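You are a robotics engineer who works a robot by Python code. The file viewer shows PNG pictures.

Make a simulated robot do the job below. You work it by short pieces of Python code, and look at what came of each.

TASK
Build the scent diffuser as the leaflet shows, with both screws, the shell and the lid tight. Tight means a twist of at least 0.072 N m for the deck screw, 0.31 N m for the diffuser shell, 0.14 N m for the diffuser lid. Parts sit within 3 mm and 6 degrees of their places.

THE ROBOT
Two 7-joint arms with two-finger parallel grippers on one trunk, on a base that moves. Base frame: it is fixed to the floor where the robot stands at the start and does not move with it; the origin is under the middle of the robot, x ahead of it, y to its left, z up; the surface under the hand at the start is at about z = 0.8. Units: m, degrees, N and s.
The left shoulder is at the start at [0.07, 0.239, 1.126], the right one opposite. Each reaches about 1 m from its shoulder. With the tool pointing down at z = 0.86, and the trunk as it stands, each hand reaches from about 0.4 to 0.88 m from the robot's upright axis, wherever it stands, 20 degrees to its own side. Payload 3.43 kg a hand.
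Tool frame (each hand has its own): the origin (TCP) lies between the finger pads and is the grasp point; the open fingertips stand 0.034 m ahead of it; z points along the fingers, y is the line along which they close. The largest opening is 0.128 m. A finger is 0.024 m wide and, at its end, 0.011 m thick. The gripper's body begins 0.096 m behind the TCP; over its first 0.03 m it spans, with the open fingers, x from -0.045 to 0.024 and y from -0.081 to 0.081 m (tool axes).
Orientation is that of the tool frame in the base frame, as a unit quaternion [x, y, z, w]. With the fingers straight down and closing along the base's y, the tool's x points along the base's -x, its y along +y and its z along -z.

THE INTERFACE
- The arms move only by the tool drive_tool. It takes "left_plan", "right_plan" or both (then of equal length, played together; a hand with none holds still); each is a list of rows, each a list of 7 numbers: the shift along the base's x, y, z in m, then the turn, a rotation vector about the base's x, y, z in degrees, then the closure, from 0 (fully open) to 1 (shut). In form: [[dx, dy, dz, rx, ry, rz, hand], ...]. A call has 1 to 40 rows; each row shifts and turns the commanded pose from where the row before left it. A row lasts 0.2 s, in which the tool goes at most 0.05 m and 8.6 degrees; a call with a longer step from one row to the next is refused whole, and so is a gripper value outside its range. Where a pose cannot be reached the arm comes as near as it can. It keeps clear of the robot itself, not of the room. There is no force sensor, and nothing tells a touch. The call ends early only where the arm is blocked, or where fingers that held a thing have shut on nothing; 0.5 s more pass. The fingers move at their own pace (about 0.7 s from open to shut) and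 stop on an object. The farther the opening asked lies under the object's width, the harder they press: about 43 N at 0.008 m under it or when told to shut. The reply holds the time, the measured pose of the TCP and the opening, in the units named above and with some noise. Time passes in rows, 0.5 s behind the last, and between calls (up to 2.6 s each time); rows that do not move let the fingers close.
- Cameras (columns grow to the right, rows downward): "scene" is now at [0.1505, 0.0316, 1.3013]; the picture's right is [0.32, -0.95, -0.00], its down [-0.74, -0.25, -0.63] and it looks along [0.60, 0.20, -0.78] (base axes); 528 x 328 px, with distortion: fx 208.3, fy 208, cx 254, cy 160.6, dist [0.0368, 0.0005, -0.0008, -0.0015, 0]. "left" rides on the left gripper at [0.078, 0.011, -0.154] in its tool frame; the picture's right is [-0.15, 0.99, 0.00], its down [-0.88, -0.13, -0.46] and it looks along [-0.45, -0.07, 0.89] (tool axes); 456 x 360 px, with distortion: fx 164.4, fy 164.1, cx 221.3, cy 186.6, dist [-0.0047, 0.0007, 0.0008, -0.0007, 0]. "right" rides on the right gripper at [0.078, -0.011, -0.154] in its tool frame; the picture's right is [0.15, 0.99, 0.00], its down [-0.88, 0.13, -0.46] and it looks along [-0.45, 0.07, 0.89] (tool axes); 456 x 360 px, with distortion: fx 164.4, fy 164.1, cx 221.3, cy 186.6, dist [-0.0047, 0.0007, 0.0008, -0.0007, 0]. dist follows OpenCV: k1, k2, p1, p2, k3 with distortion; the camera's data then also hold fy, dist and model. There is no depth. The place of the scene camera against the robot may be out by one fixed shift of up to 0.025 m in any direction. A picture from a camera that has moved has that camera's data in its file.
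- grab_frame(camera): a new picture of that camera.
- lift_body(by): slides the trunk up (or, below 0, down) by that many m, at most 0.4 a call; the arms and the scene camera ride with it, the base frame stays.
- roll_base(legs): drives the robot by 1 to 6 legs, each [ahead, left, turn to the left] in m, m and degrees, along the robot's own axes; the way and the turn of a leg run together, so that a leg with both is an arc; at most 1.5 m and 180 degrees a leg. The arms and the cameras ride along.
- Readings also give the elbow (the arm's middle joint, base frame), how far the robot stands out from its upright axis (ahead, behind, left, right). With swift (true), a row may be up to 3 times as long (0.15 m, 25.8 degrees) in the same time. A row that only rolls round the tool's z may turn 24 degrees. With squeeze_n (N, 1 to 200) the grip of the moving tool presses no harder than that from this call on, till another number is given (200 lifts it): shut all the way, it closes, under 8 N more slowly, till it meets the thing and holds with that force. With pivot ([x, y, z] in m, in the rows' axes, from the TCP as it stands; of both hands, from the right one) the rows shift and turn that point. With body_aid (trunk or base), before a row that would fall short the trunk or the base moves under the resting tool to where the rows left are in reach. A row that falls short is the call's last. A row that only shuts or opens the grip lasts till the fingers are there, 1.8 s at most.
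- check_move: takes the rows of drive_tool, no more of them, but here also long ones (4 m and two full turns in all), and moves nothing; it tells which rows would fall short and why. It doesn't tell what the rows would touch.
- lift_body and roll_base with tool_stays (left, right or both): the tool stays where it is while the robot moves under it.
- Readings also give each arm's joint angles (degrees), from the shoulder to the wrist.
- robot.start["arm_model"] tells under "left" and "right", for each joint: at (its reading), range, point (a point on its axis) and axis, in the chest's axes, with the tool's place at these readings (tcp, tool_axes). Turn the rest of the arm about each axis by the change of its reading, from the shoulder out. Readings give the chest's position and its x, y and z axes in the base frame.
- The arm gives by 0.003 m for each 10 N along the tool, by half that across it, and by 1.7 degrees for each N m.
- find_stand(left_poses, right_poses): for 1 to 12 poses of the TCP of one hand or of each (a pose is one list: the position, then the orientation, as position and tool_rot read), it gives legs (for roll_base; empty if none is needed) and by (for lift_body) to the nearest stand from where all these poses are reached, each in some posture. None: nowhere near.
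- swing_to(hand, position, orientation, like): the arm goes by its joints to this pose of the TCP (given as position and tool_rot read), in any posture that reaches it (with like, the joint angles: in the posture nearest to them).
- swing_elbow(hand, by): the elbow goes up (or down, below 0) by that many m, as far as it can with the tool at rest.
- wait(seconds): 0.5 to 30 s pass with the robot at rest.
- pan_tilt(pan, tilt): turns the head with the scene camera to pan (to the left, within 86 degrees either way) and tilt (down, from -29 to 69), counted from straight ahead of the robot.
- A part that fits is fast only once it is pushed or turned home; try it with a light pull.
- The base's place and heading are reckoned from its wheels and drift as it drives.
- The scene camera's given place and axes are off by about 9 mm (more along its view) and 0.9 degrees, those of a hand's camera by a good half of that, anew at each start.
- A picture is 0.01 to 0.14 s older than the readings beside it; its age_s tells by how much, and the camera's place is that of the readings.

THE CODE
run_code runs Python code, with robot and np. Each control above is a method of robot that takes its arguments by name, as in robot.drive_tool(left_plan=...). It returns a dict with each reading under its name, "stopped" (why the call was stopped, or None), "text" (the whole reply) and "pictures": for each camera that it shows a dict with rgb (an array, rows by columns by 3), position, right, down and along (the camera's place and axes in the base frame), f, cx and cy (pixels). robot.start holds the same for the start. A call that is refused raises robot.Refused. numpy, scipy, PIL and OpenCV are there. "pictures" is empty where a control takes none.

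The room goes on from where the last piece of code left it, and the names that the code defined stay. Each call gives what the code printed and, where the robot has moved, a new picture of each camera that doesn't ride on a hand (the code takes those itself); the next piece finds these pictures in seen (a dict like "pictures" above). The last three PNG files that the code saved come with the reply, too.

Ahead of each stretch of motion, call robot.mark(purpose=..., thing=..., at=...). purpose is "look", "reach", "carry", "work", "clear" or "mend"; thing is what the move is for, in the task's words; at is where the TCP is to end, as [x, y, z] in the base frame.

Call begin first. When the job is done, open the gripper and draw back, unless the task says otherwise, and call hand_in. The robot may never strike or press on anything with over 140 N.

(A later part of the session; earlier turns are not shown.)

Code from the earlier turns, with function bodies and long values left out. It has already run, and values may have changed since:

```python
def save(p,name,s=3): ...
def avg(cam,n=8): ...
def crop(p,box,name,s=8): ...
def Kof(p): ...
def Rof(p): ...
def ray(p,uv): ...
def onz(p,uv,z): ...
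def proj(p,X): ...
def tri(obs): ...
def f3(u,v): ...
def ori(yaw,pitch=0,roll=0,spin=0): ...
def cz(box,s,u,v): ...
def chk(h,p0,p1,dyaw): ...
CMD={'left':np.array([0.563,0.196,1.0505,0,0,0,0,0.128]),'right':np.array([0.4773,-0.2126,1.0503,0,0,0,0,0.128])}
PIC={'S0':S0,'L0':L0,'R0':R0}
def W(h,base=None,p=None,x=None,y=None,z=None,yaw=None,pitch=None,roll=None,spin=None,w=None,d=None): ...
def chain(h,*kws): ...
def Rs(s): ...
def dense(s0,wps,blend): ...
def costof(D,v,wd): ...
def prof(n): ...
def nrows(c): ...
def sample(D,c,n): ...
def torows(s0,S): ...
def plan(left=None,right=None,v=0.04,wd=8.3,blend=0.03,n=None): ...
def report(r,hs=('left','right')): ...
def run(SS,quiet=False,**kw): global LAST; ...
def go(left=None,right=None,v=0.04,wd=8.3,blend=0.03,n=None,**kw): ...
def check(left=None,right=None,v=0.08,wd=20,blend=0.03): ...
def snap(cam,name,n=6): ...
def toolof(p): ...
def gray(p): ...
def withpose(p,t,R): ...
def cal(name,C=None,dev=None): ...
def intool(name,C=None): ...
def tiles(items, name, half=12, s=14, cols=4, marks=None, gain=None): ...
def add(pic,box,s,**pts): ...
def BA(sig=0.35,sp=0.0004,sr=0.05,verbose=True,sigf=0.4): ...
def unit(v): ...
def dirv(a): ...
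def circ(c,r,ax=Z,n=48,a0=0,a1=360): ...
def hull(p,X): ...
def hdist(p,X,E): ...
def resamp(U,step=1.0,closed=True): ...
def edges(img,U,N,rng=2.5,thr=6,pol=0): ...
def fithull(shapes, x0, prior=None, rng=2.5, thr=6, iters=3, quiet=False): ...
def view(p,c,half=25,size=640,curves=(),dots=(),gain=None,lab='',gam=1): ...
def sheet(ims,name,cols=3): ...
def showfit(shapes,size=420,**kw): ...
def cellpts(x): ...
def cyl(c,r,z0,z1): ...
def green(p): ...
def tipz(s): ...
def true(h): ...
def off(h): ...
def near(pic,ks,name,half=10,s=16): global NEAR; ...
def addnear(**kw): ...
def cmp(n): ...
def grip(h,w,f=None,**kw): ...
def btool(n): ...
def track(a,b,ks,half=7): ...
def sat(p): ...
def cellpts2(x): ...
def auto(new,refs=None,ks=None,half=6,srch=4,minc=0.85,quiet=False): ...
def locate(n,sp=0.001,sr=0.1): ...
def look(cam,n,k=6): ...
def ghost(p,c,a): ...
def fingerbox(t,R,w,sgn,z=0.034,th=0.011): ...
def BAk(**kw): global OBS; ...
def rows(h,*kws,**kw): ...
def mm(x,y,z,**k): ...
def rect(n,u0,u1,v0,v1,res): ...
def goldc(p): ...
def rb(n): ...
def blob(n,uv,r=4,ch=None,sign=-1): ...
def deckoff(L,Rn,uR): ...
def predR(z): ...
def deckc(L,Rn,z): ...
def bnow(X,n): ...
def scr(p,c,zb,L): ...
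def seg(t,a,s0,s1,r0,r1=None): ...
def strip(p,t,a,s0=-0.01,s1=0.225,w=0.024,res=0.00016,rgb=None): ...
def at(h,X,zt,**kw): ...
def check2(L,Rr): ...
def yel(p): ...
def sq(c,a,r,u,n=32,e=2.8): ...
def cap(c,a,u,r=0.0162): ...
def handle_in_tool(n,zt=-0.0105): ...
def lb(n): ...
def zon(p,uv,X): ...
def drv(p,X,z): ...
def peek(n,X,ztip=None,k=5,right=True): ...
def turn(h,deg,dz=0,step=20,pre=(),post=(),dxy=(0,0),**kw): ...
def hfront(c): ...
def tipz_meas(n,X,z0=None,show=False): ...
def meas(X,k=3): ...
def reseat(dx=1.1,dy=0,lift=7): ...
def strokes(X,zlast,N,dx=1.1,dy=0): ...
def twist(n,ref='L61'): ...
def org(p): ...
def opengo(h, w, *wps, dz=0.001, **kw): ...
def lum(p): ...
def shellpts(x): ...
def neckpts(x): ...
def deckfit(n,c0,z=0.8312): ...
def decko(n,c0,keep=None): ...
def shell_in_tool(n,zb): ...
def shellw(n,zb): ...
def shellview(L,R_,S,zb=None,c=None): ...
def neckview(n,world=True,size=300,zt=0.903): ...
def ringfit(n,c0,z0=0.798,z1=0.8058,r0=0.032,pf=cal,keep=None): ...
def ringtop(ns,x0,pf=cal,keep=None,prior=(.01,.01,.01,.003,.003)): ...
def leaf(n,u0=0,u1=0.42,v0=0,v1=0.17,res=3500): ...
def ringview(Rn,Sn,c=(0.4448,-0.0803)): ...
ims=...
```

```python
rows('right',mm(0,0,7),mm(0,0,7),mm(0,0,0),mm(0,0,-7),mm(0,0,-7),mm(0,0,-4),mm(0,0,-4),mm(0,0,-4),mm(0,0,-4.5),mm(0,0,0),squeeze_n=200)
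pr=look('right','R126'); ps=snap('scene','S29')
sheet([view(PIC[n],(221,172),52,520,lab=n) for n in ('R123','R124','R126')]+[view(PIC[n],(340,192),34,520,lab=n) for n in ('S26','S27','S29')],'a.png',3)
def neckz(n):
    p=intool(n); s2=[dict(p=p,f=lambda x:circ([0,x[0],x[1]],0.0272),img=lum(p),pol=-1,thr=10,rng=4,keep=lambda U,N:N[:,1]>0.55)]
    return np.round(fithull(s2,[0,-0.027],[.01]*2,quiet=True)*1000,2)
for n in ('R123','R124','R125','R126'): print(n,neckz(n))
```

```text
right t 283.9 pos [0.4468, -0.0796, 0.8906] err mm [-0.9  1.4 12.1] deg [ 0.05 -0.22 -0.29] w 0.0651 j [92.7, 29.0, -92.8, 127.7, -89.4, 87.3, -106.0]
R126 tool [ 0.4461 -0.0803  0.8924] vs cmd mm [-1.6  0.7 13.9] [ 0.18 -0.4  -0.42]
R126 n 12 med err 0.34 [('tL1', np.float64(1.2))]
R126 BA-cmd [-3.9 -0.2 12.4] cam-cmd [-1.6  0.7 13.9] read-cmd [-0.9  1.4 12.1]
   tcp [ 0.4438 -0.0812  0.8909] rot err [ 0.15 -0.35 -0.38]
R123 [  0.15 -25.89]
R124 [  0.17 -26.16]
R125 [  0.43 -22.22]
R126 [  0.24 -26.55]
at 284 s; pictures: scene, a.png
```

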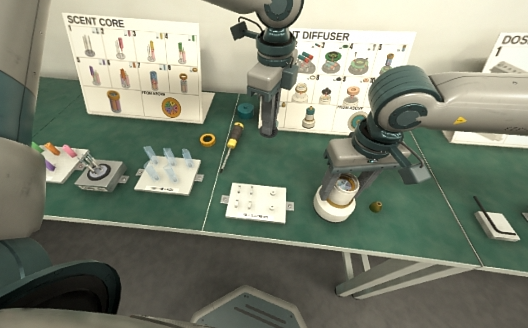

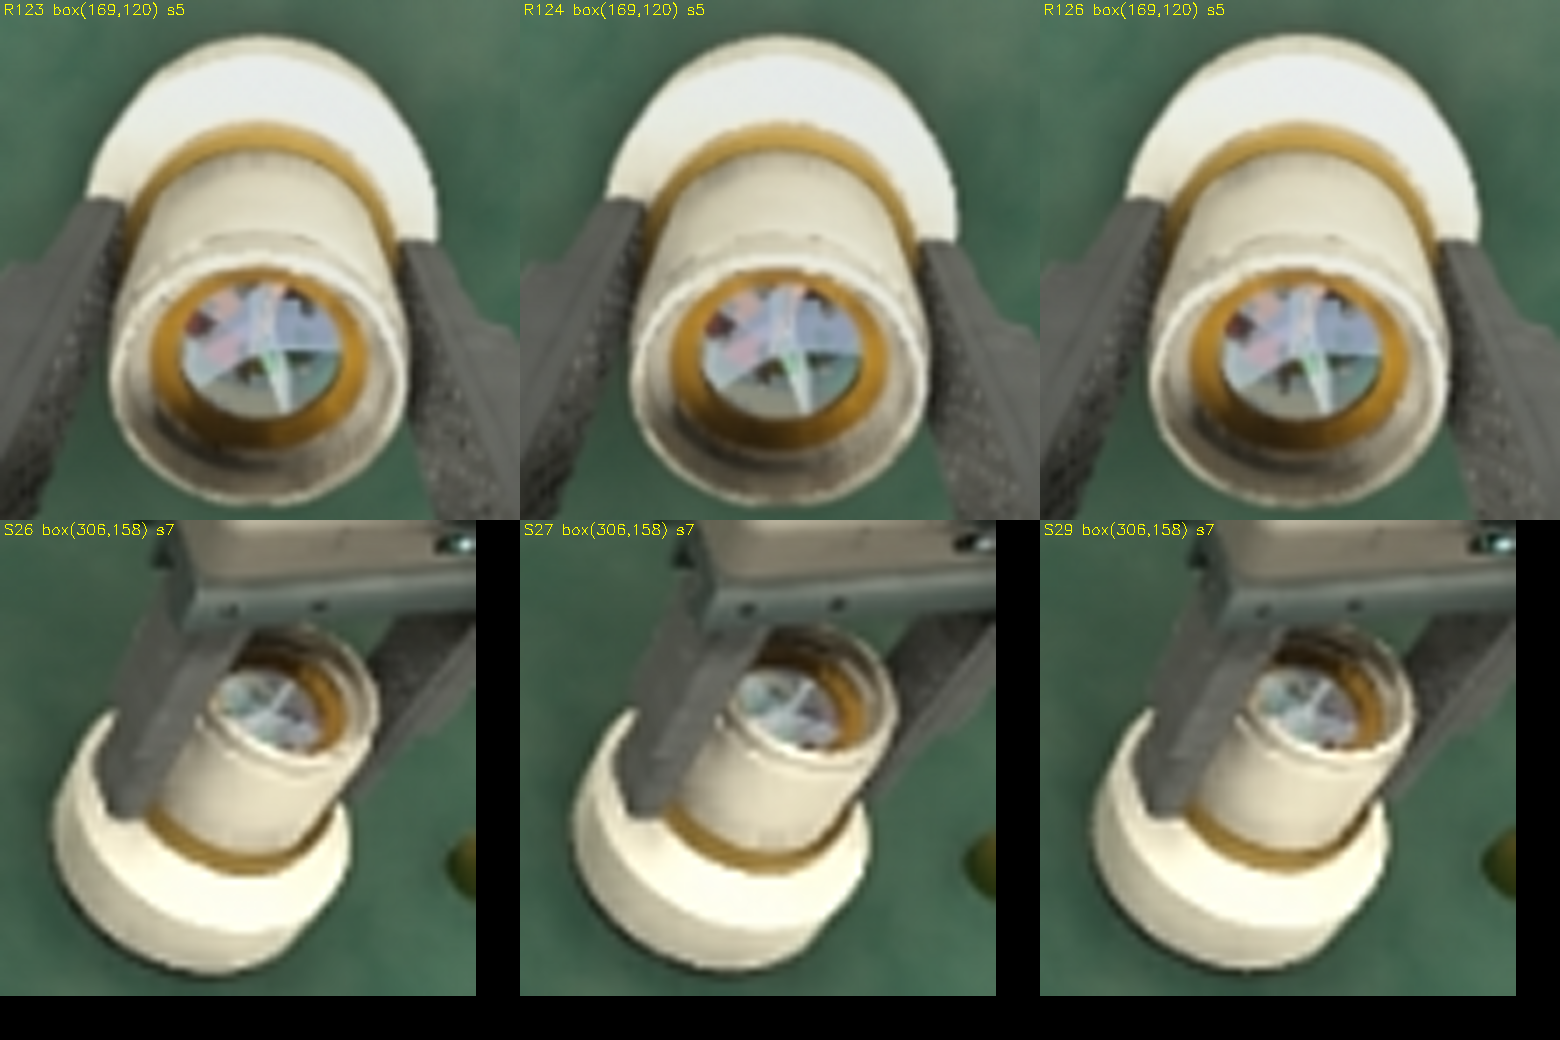

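```python
rows('right',mm(0,0,6),mm(0,0,4.5),mm(0,0,1.8),dict(yaw=21),dict(yaw=17))
pr=look('right','R127'); ps=snap('scene','S30'); print(neckz('R127'))
sheet([view(PIC[n],(221,172),52,620,lab=n) for n in ('R126','R127')]+[view(PIC[n],(340,192),34,620,lab=n) for n in ('S29','S30')],'a.png',2)
```

```text
right t 285.3 pos [0.4454, -0.0798, 0.8933] err mm [-2.3  1.2  2.5] deg [0.21 0.15 0.25] w 0.0648 j [92.8, 28.9, -92.4, 127.9, -88.8, 87.6, -98.3]
R127 tool [ 0.4456 -0.0805  0.8929] vs cmd mm [-2.1  0.5  2.1] [ 0.06 -0.08  0.19]
R127 n 12 med err 0.28 [('tL1', np.float64(1.1))]
R127 BA-cmd [-4.3  0.4  1.8] cam-cmd [-2.1  0.5  2.1] read-cmd [-2.3  1.2  2.5]
   tcp [ 0.4434 -0.0806  0.8926] rot err [ 0.12 -0.05  0.24]
[ -0.46 -25.35]
at 285 s; pictures: scene, a.png
```

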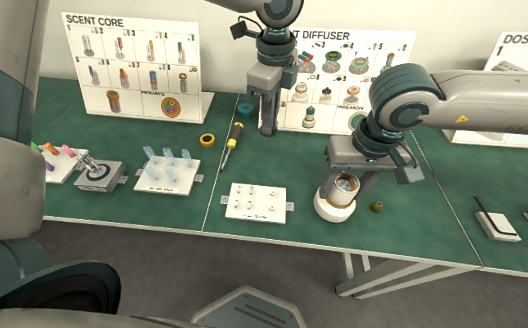

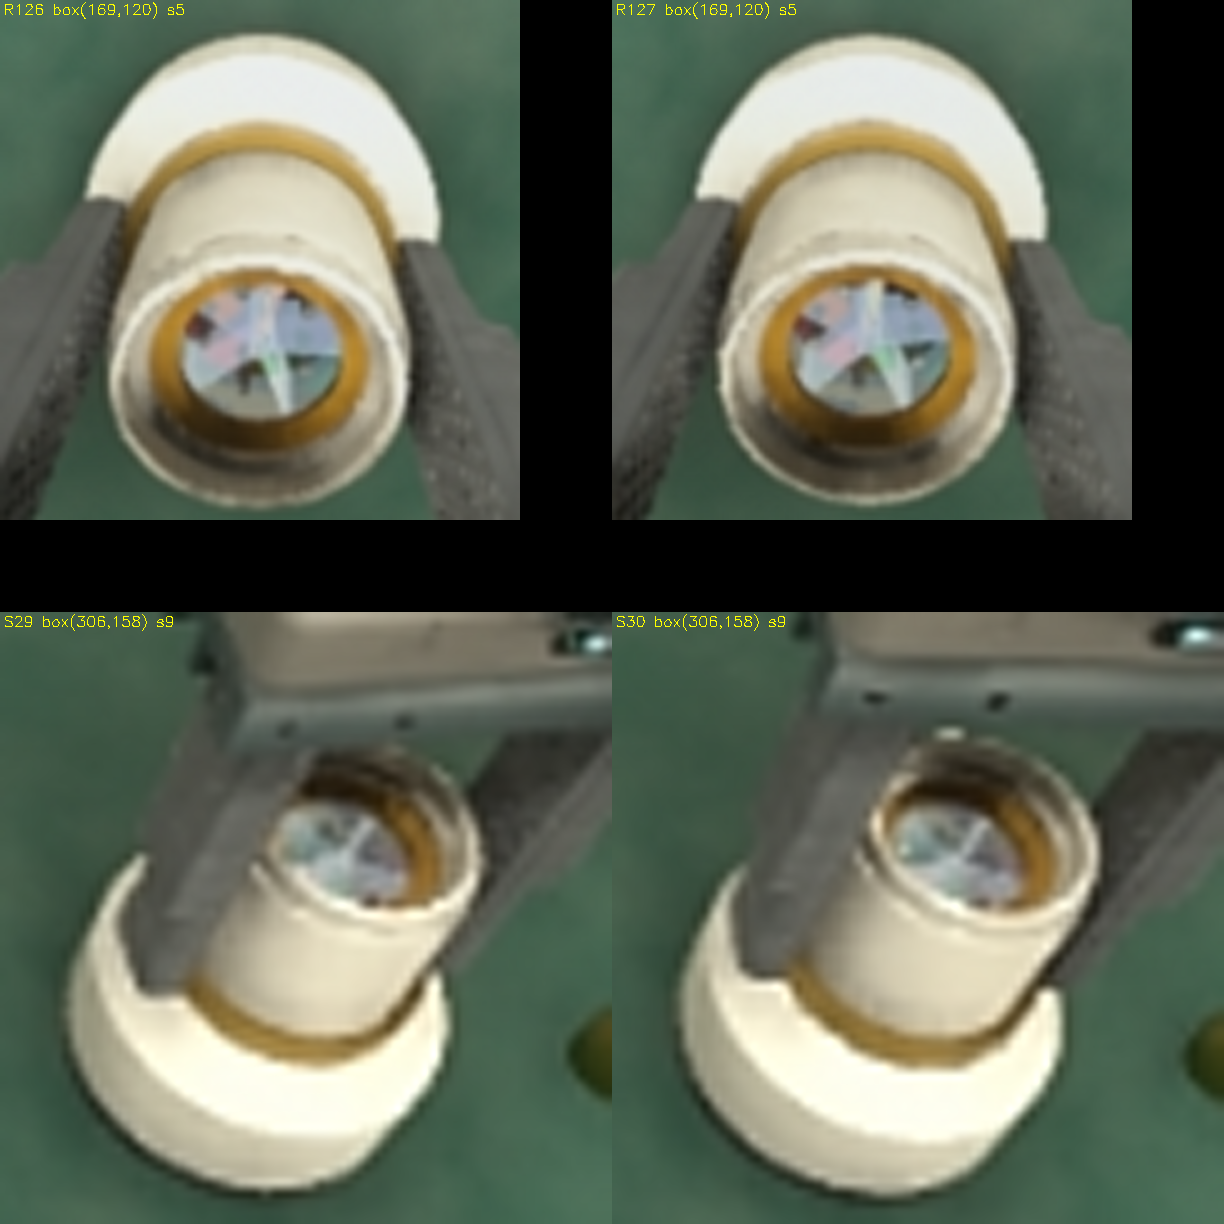

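```python
rows('right',mm(0.5,0,-3.5),mm(0,0,0),dict(w=0.082))
robot.mark(purpose='carry',thing='grille',at=[0.4445,-0.0806,0.957])
SR=plan(right=[dict(z=0.98),dict(p=[0.70,-0.213,0.965],yaw=12,w=0.066),dict(p=[0.7092,-0.218,0.885])],v=0.04,blend=0.025)['right']
SL=plan(left=[dict(p=[0.4462,-0.0823,0.985],yaw=-45),dict(z=0.968,yaw=-42)],v=0.04,blend=0.02,n=len(SR)-4)['left']
SL=np.vstack([np.tile(CMD['left'],(4,1)),SL]); 
while len(SR)<len(SL): SR=np.vstack([SR,SR[-1]])
print(np.round(np.linalg.norm(SL[:,:2]-SR[:,:2],axis=1),3)); print(np.round(SR[:5,:3],3))
print(robot.check_move(left_plan=torows(CMD['left'],SL),right_plan=torows(CMD['right'],SR))['text'][:600])
```

```text
right t 286.9 pos [0.445, -0.0785, 0.8885] err mm [-3.2  2.5  1.2] deg [-0.15  0.21 -0.09] w 0.0818 j [93.0, 28.7, -93.4, 127.8, -89.2, 86.9, -97.9]
[0.215 0.215 0.216 0.224 0.227 0.226 0.229 0.242 0.262 0.288 0.293 0.294 0.296]
[[ 0.448 -0.081  0.903]
 [ 0.448 -0.081  0.935]
 [ 0.453 -0.084  0.973]
 [ 0.486 -0.101  0.978]
 [ 0.521 -0.119  0.976]]
every row is in reach
at 287 s; pictures: scene
```

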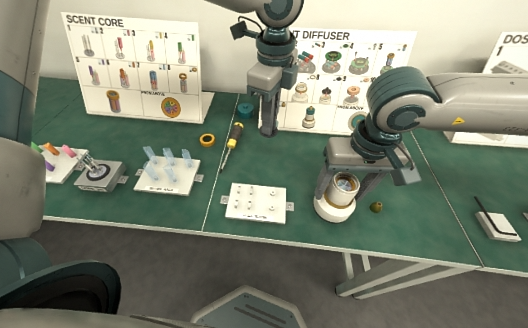

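```python
r=run({'left':SL,'right':SR})
pl=look('left','L128'); pr=look('right','R128'); ps=snap('scene','S31')
save(PIC['L128'],'a.png',2); save(PIC['R128'],'b.png',2)
```

```text
left t 290.6 pos [0.4437, -0.0826, 0.9675] err mm [-2.5 -0.3 -0.5] deg [-0.07  0.15 -0.2 ] w 0.0124 j [122.1, 2.4, -111.0, 110.5, 116.2, -63.1, 53.6]
right t 290.6 pos [0.7057, -0.2164, 0.8861] err mm [-3.5  1.6  1.1] deg [0.   0.   0.06] w 0.0668 j [91.3, 32.5, -92.3, 80.0, -88.9, 88.4, -144.5]
L128 tool [ 0.4441 -0.0839  0.9664] vs cmd mm [-2.1 -1.6 -1.6] [-0.1   0.07 -0.15]
L128 n 5 med err 0.24 []
L128 BA-cmd [-2.8 -0.8 -2.8] cam-cmd [-2.1 -1.6 -1.6] read-cmd [-2.5 -0.3 -0.5]
   tcp [ 0.4434 -0.0831  0.9652] rot err [-0.09  0.13 -0.61]
R128 tool [ 0.7067 -0.2163  0.8854] vs cmd mm [-2.5  1.7  0.4] [ 0.11 -0.1   0.07]
no landmarks
at 291 s; pictures: scene, a.png, b.png
```

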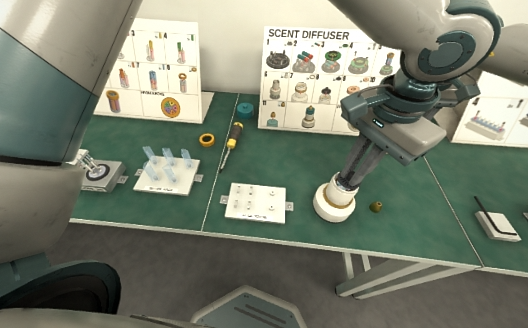

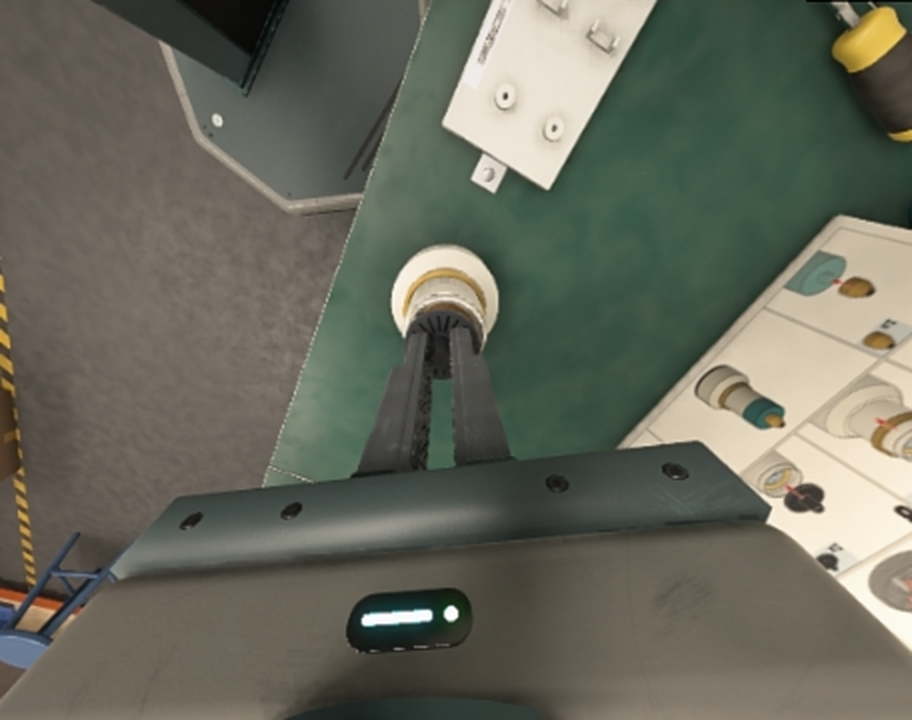

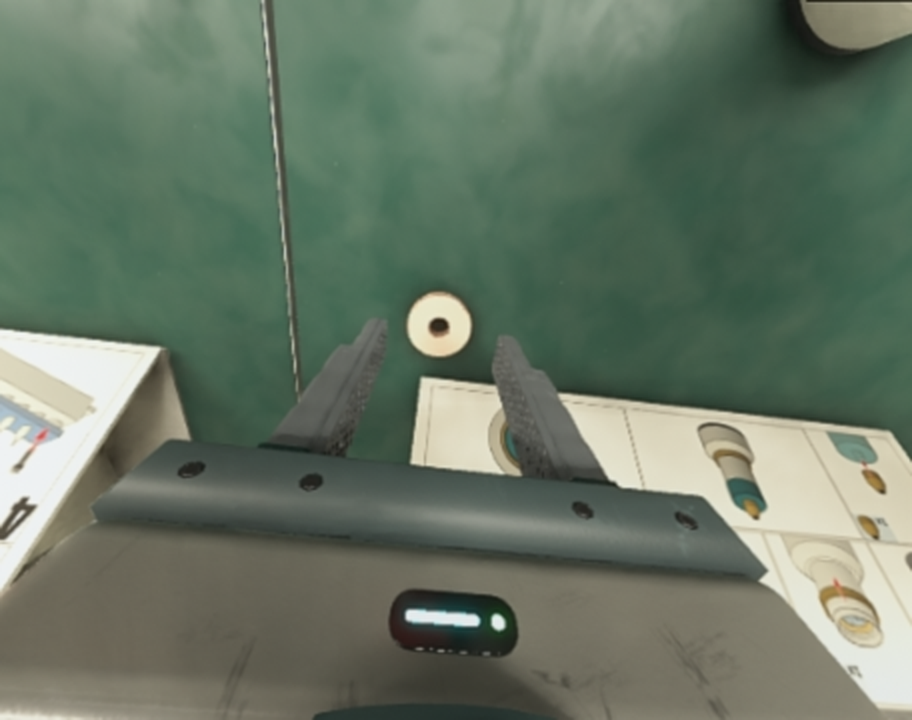

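```python
ZB=0.8040; ZN=0.9176
def unit_in_tool(n,zt=None,vmax=153):
    # shell axis in the tool frame, with the tool's tilt taken from the camera pose
    p=intool(n); t,R=toolof(PIC[n]); zt=zt or t[2]; t=np.array([0,0,zt])
    T=lambda X:(X-t)@R
    s=[dict(p=p,f=lambda x:T(cyl(x,0.0464,ZB,ZB+0.033)),img=lum(p),pol=-1,thr=20,rng=4,keep=lambda U,N:U[:,1]<vmax)]
    x=fithull(s,[0,0],[.01]*2); return x,s,T,p
x,s,T,p=unit_in_tool('L128',0.9675,vmax=160)
s2=[dict(p=p,f=lambda x:cyl(x,0.0234,0.0427,0.0395),img=lum(p),pol=1,thr=15,rng=3,keep=lambda U,N:N[:,1]<-0.45)]
xg=fithull(s2,[0,0],[.01]*2); t,R=toolof(PIC['L128']); print('shell rel',x,'grille rel',R@np.array([*xg,0.041]))
q=cal('S31'); c=np.array([0.4442,-0.0806]); tt=np.r_[c-x,0.9675]
ims=[view(p,(221,158),40,800,curves=[s[0]['H'],s2[0]['H'],proj(p,T(circ([*x,ZN],0.0272))),proj(p,T(circ([*x,0.863],0.0333)))],gam=0.8),view(q,(340,192),34,800,curves=[proj(q,circ([*c,ZB],0.0464)),proj(q,circ([*c,ZN],0.0272)),proj(q,circ(tt+R@np.array([*xg,0.0395]),0.0234))])]
sheet(ims,'a.png')
```

```text
fit [0.0007 0.0021] mad px [0.2] [107]
fit [0.0037 0.0027] mad px [0.09] [41]
shell rel [0.0007 0.0021] grille rel [-0.001   0.0044 -0.041 ]
at 291 s; pictures: a.png
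```

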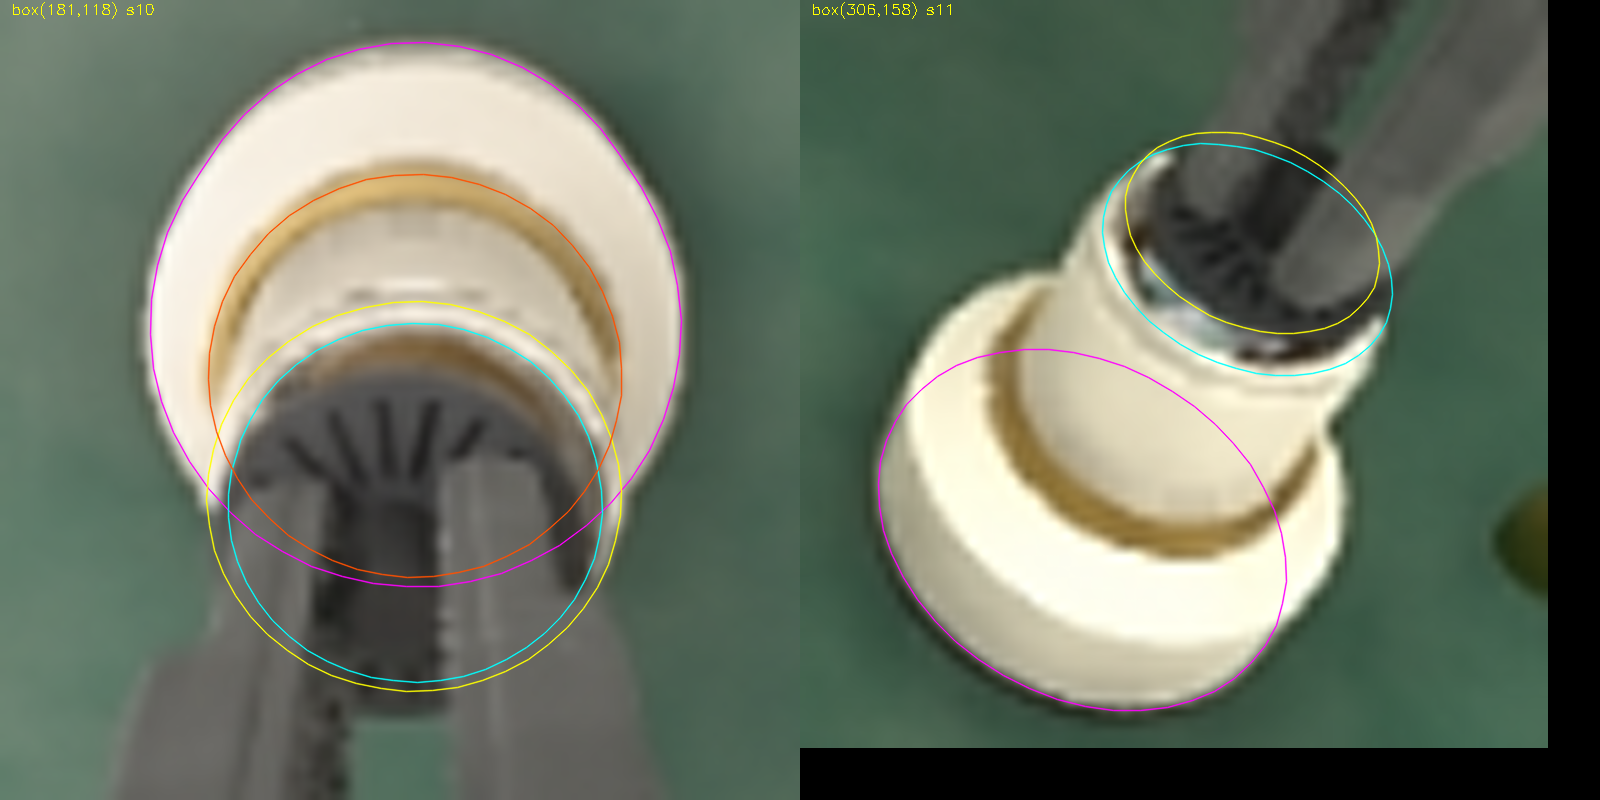

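```python
ims=[]
for n in ('L120','L121'):
    pp=intool(n); s2=[dict(p=pp,f=lambda x:cyl(x,0.0236,0.0427,0.0395),img=green(pp),pol=1,thr=3,rng=3,keep=lambda U,N:N[:,1]<-0.3)]
    xg=fithull(s2,[0,0],[.01]*2); ims+=showfit(s2,size=520,gam=0.6)
print('shell rel',x,'grille rel',R@np.array([*xg,0.041]))
ims+=[view(p,(221,168),26,520,curves=[s2[0]['H']],gam=0.6)]
sheet(ims,'a.png')
```

```text
fit [-0.0014  0.0003] mad px [0.3] [46]
fit [-0.0019 -0.0011] mad px [0.22] [46]
shell rel [0.0007 0.0021] grille rel [ 0.0006 -0.0022 -0.041 ]
at 291 s; pictures: a.png
```

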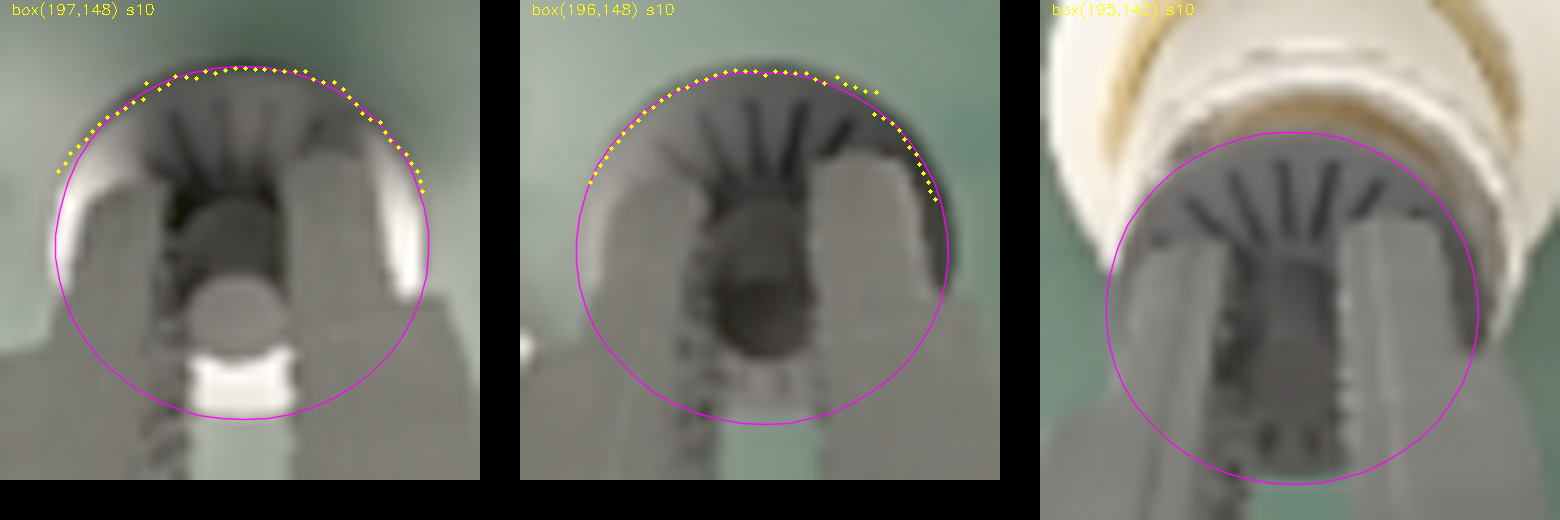

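```python
rows('left',mm(0.3,2.0,-2),mm(0,0.4,-3))
pl=look('left','L129'); ps=snap('scene','S32')
def grview(Ln,Sn,zt=None):
    t,R=toolof(PIC[Ln]); zt=zt or t[2]
    x,s,T,p=unit_in_tool(Ln,zt,vmax=160); xg=np.array([-0.0006,0])
    print('shell rel',np.round(x*1e3,1),'grille rel',np.round(R@np.array([*xg,0.041])*1e3,1))
    q=cal(Sn); c=np.array([0.4442,-0.0806]); tt=np.r_[c-x,zt]
    ims=[view(p,(221,163),32,640,gam=0.8),view(q,(345,182),20,640,gam=0.8),view(p,(221,163),32,640,curves=[s[0]['H'],hull(p,cyl(xg,0.0236,0.0427,0.0395))[0],proj(p,T(circ([*x,ZN],0.0272))),proj(p,T(circ([*x,ZN],0.0247)))],gam=0.8),view(q,(345,182),20,640,curves=[proj(q,circ([*c,ZB],0.0464)),proj(q,circ([*c,ZN],0.0272)),proj(q,circ(tt+R@np.array([*xg,0.0395]),0.0234))],gam=0.8)]
    sheet(ims,'a.png',2); return x
x=grview('L129','S32')
```

```text
left t 291.6 pos [0.4453, -0.0796, 0.962] err mm [-1.2  0.3 -1. ] deg [-0.07  0.15 -0.2 ] w 0.0124 j [121.7, 2.8, -111.4, 111.1, 115.5, -62.7, 53.7]
L129 tool [ 0.4448 -0.0789  0.963 ] vs cmd mm [-1.7  1.  -0. ] [-0.02  0.05 -0.2 ]
L129 n 5 med err 0.28 []
L129 BA-cmd [-2.4  0.3 -1.8] cam-cmd [-1.7  1.  -0. ] read-cmd [-1.2  0.3 -1. ]
   tcp [ 0.4441 -0.0796  0.9612] rot err [-0.07  0.1  -0.63]
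fit [-0.0001 -0.0012] mad px [0.11] [103]
shell rel [-0.1 -1.2] grille rel [  0.4  -0.4 -41. ]
at 292 s; pictures: scene, a.png
```

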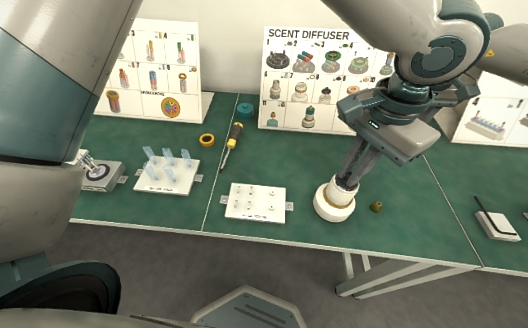

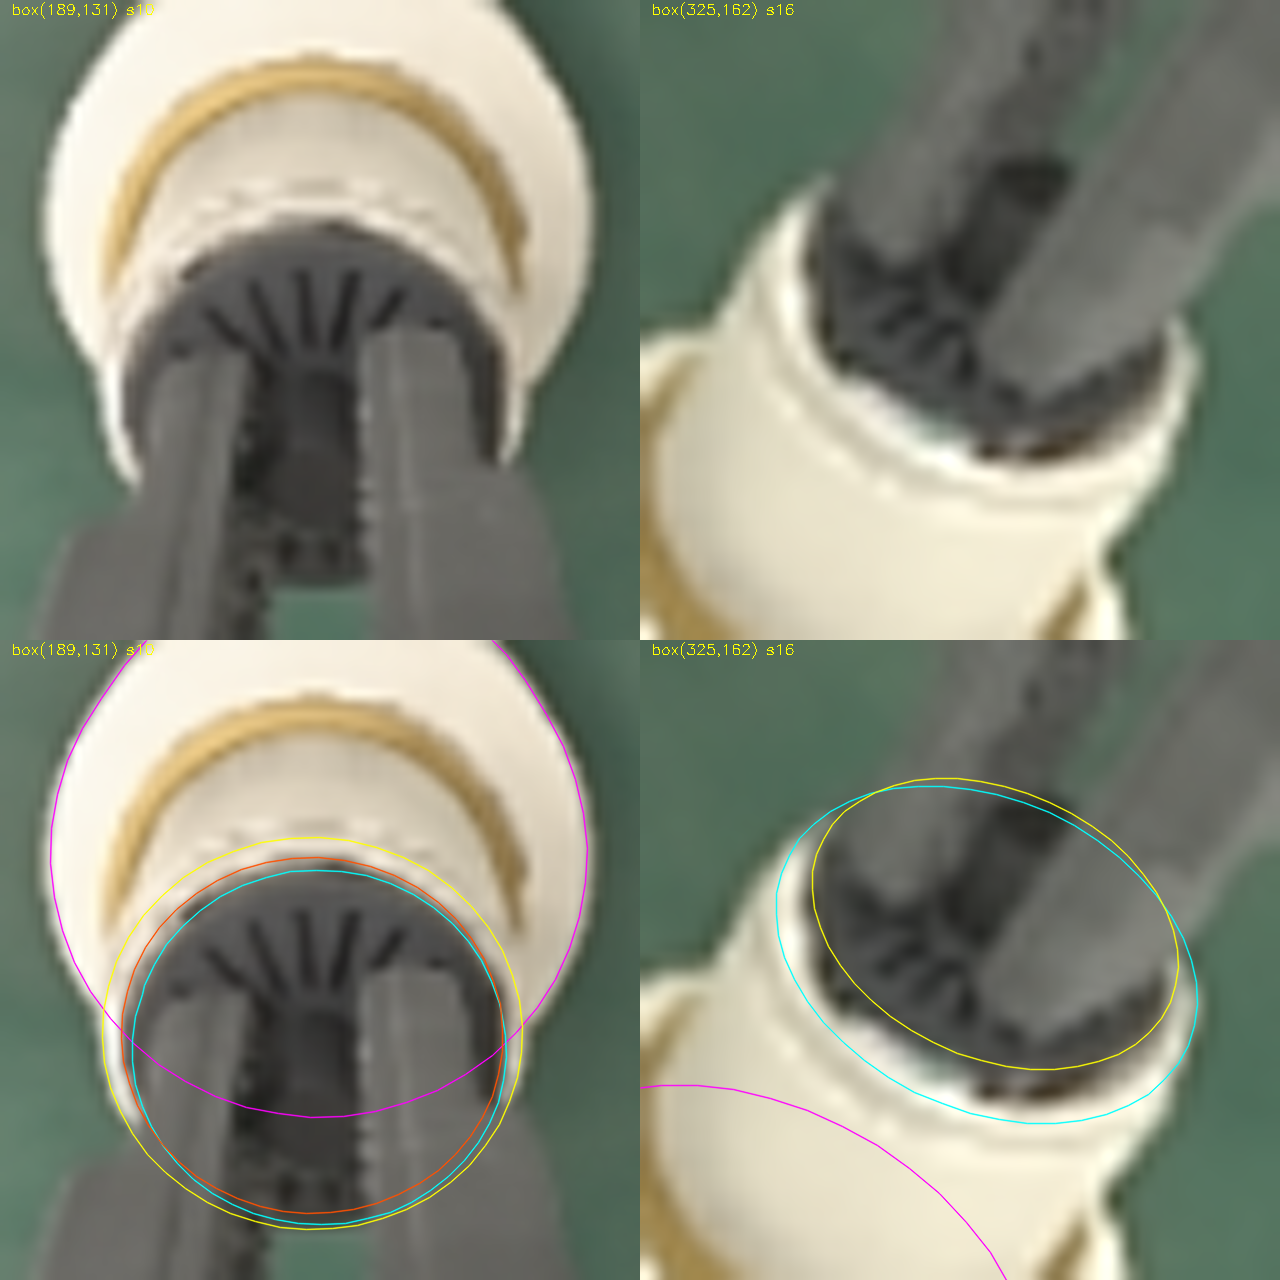

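```python
rows('left',mm(-0.4,-0.5,-1),mm(0,0,-3),mm(0,0,-3),mm(0,0,-2))
pl=look('left','L130'); ps=snap('scene','S33')
x=grview('L130','S33')
```

```text
left t 292.7 pos [0.4439, -0.079, 0.9544] err mm [-2.2  1.4  0.4] deg [-0.11  0.04 -0.2 ] w 0.0124 j [121.2, 2.5, -111.9, 111.4, 114.6, -62.0, 54.5]
L130 tool [ 0.4453 -0.0802  0.9559] vs cmd mm [-0.8  0.2  1.9] [-0.18 -0.01 -0.18]
L130 n 5 med err 0.34 []
L130 BA-cmd [-2.2  0.6 -0.9] cam-cmd [-0.8  0.2  1.9] read-cmd [-2.2  1.4  0.4]
   tcp [ 0.4439 -0.0798  0.9531] rot err [-0.19  0.1  -0.52]
fit [ 0.0005 -0.0011] mad px [0.19] [103]
shell rel [ 0.5 -1.1] grille rel [  0.5  -0.5 -41. ]
at 293 s; pictures: scene, a.png
```

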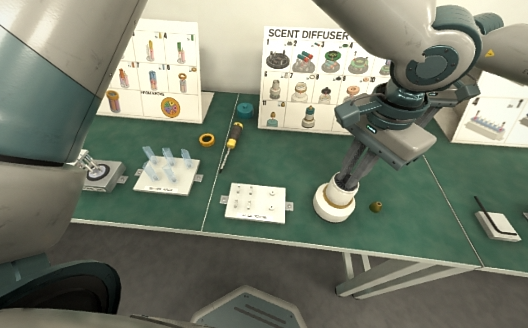

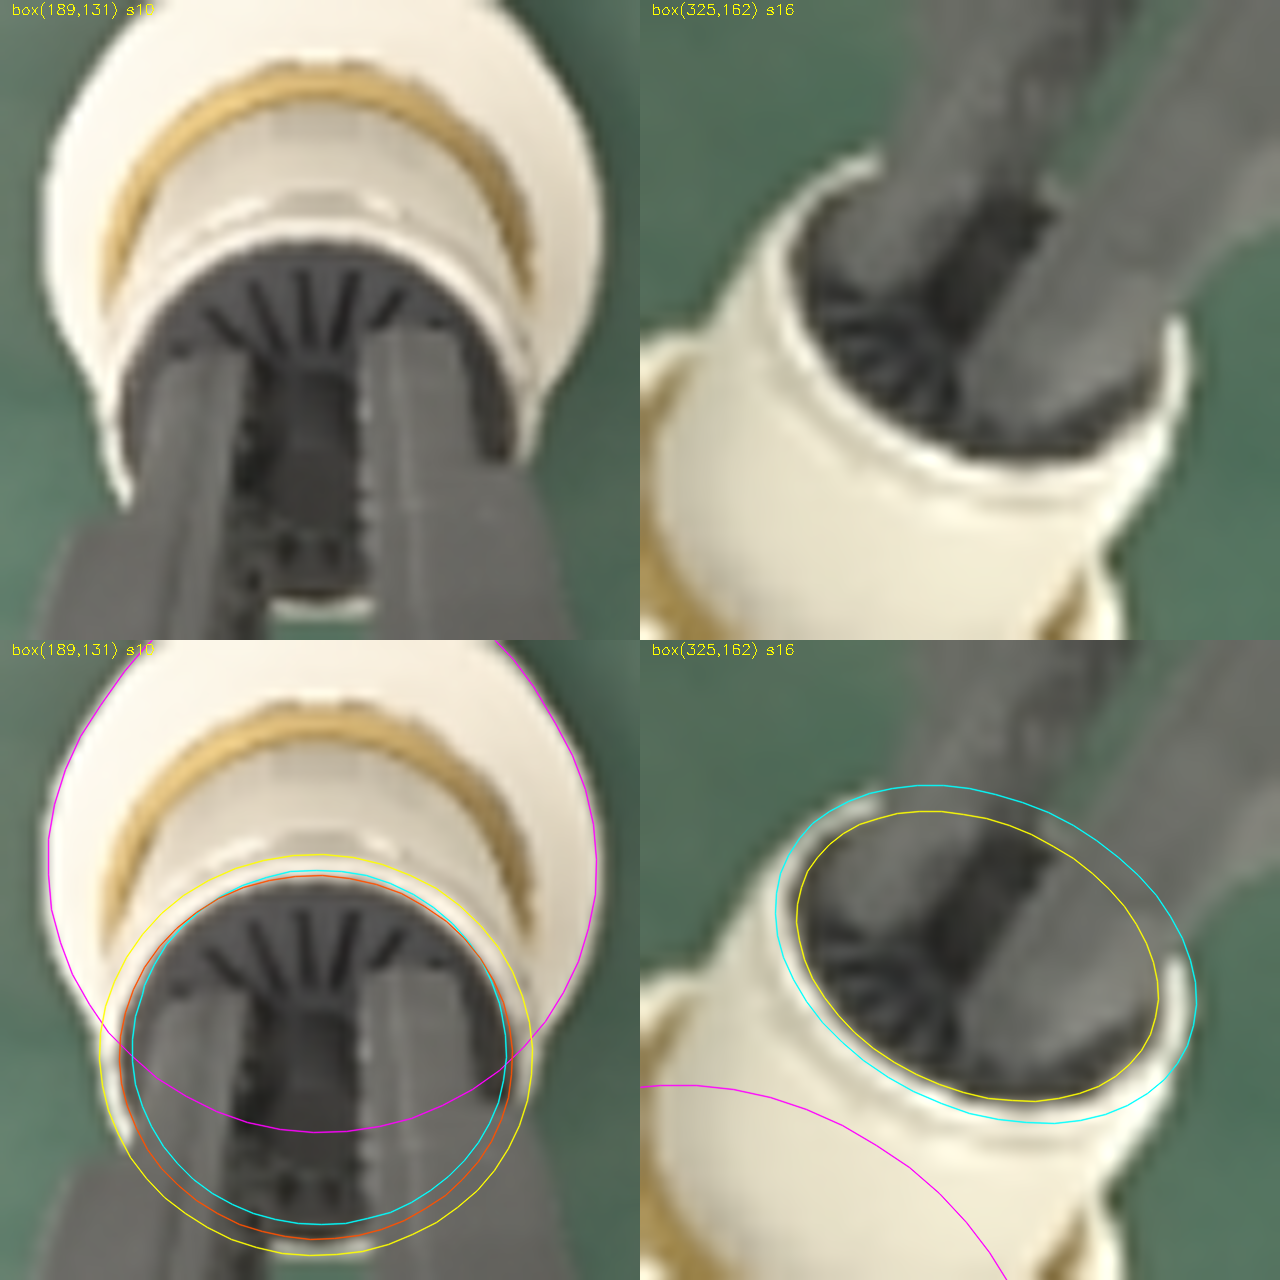

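```python
robot.mark(purpose='work',thing='grille',at=[0.4442,-0.0803,0.953])
rows('left',mm(0,0,-3),mm(0,0,-3))
pl=look('left','L131'); ps=snap('scene','S34')
def lipz(n):
    p=intool(n); s2=[dict(p=p,f=lambda x:circ([-0.0006,x[0],x[1]],0.0245),img=lum(p),pol=1,thr=25,rng=4,keep=lambda U,N:N[:,1]<-0.4)]
    return np.round(fithull(s2,[0,0.037],[.01]*2,quiet=True)*1000,2)
for n in ('L129','L130','L131'): print(n,lipz(n))
x=grview('L131','S34')
```

```text
left t 293.6 pos [0.4452, -0.0795, 0.9508] err mm [-0.9  0.9  2.8] deg [-0.3  -0.13 -0.2 ] w 0.0124 j [120.8, 2.5, -112.2, 111.4, 114.1, -61.8, 54.5]
L131 tool [ 0.4453 -0.0789  0.9522] vs cmd mm [-0.8  1.5  4.2] [-0.19 -0.11 -0.22]
L131 n 5 med err 0.31 []
L131 BA-cmd [-2.1  0.8  1.8] cam-cmd [-0.8  1.5  4.2] read-cmd [-0.9  0.9  2.8]
   tcp [ 0.444  -0.0796  0.9498] rot err [-0.25 -0.01 -0.63]
L129 [-0.61 44.5 ]
L130 [-0.38 36.36]
L131 [-0.51 33.41]
fit [ 0.0001 -0.001 ] mad px [0.15] [104]
shell rel [ 0.1 -1. ] grille rel [  0.5  -0.5 -41. ]
at 294 s; pictures: scene, a.png
```

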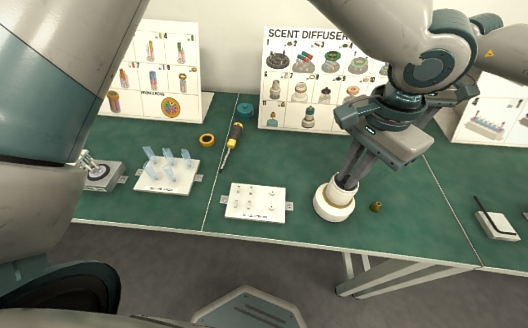

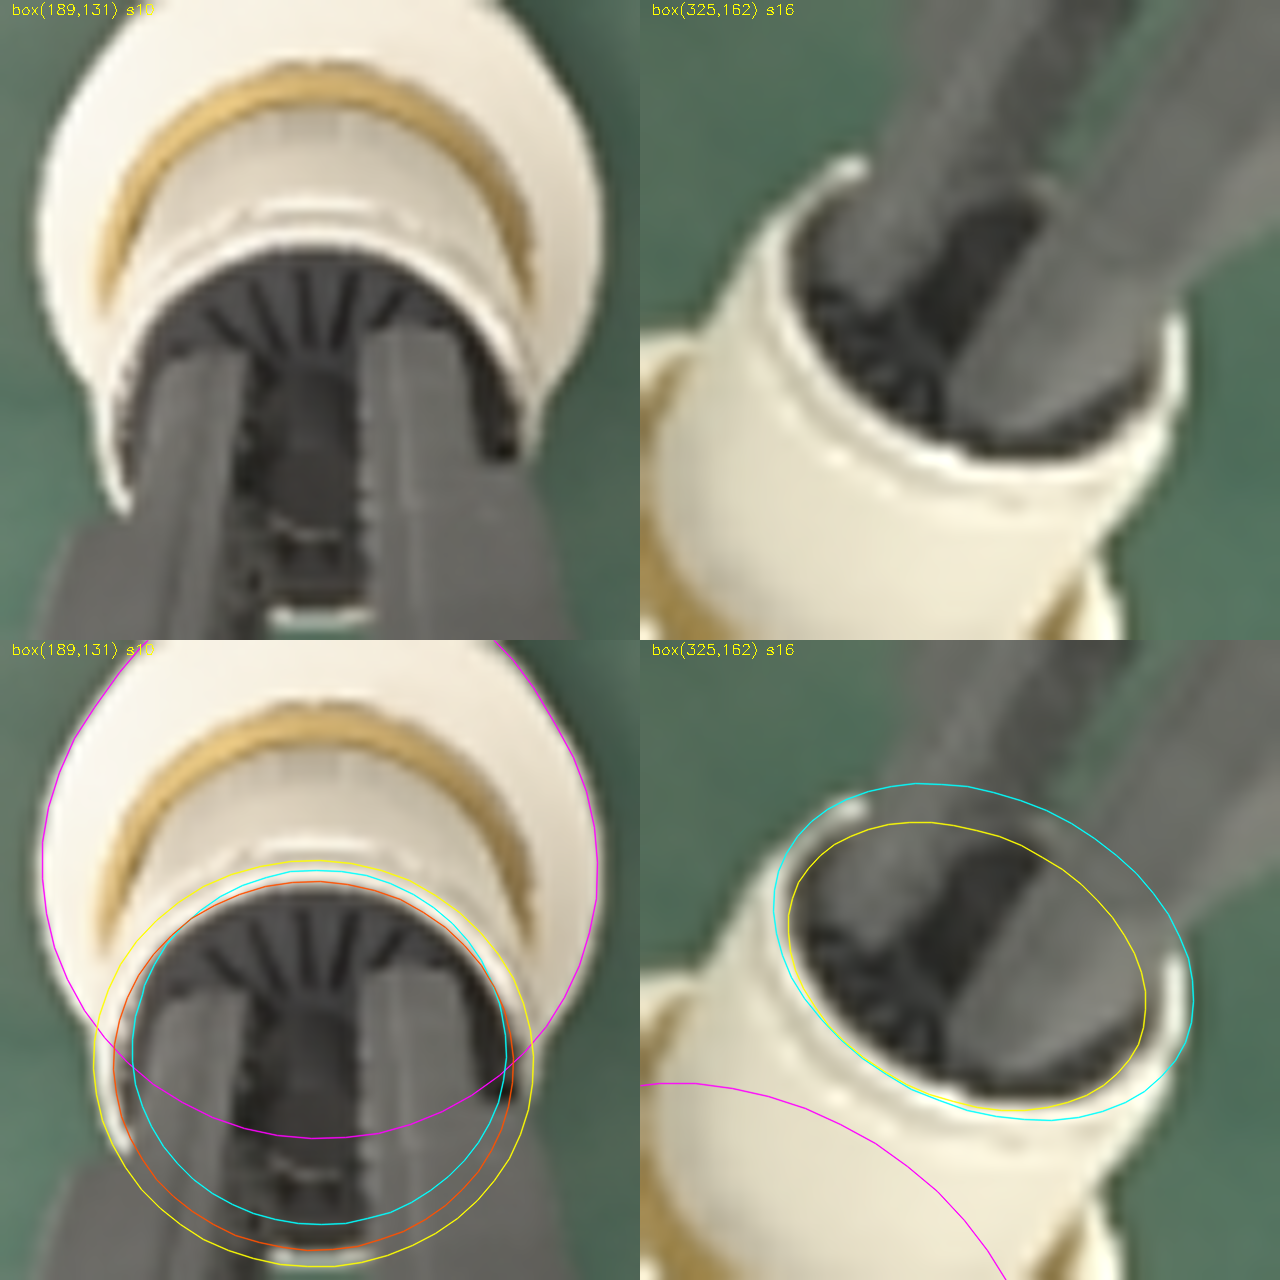

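```python
rows('left',mm(0,0,-2),mm(0,0,-2))
pl=look('left','L132'); print(lipz('L132'))
if lipz('L131')[1]-lipz('L132')[1]<0.8:
    rows('left',mm(0,0,5),mm(0,0,3),mm(0,0,1.5),mm(0,0,1.5))
    pl=look('left','L133'); ps=snap('scene','S35'); print(lipz('L133')); x=grview('L133','S35')
```

```text
left t 294.3 pos [0.4452, -0.0795, 0.9506] err mm [-0.9  0.9  6.6] deg [-0.3  -0.13 -0.2 ] w 0.0124 j [120.7, 2.5, -112.2, 111.2, 114.1, -61.9, 54.4]
L132 tool [ 0.4454 -0.0789  0.9521] vs cmd mm [-0.7  1.5  8.1] [-0.17 -0.1  -0.2 ]
L132 n 5 med err 0.30 []
L132 BA-cmd [-2.1  0.7  5.8] cam-cmd [-0.7  1.5  8.1] read-cmd [-0.9  0.9  6.6]
   tcp [ 0.444  -0.0797  0.9498] rot err [-0.23  0.02 -0.61]
[-0.45 33.18]
left t 295.4 pos [0.4445, -0.0801, 0.9539] err mm [-1.6  0.3 -1.1] deg [-0.11  0.04 -0.2 ] w 0.0124 j [121.0, 2.6, -111.7, 111.3, 114.5, -62.3, 54.5]
L133 tool [ 0.4441 -0.0795  0.9559] vs cmd mm [-2.   0.9  0.9] [-0.09 -0.   -0.17]
L133 n 5 med err 0.32 []
L133 BA-cmd [-2.3  0.5 -1.6] cam-cmd [-2.   0.9  0.9] read-cmd [-1.6  0.3 -1.1]
   tcp [ 0.4438 -0.0799  0.9534] rot err [-0.14  0.04 -0.59]
[-0.44 36.51]
fit [ 0.0003 -0.0008] mad px [0.19] [103]
shell rel [ 0.3 -0.8] grille rel [  0.4  -0.5 -41. ]
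at 295 s; pictures: scene, a.png
```

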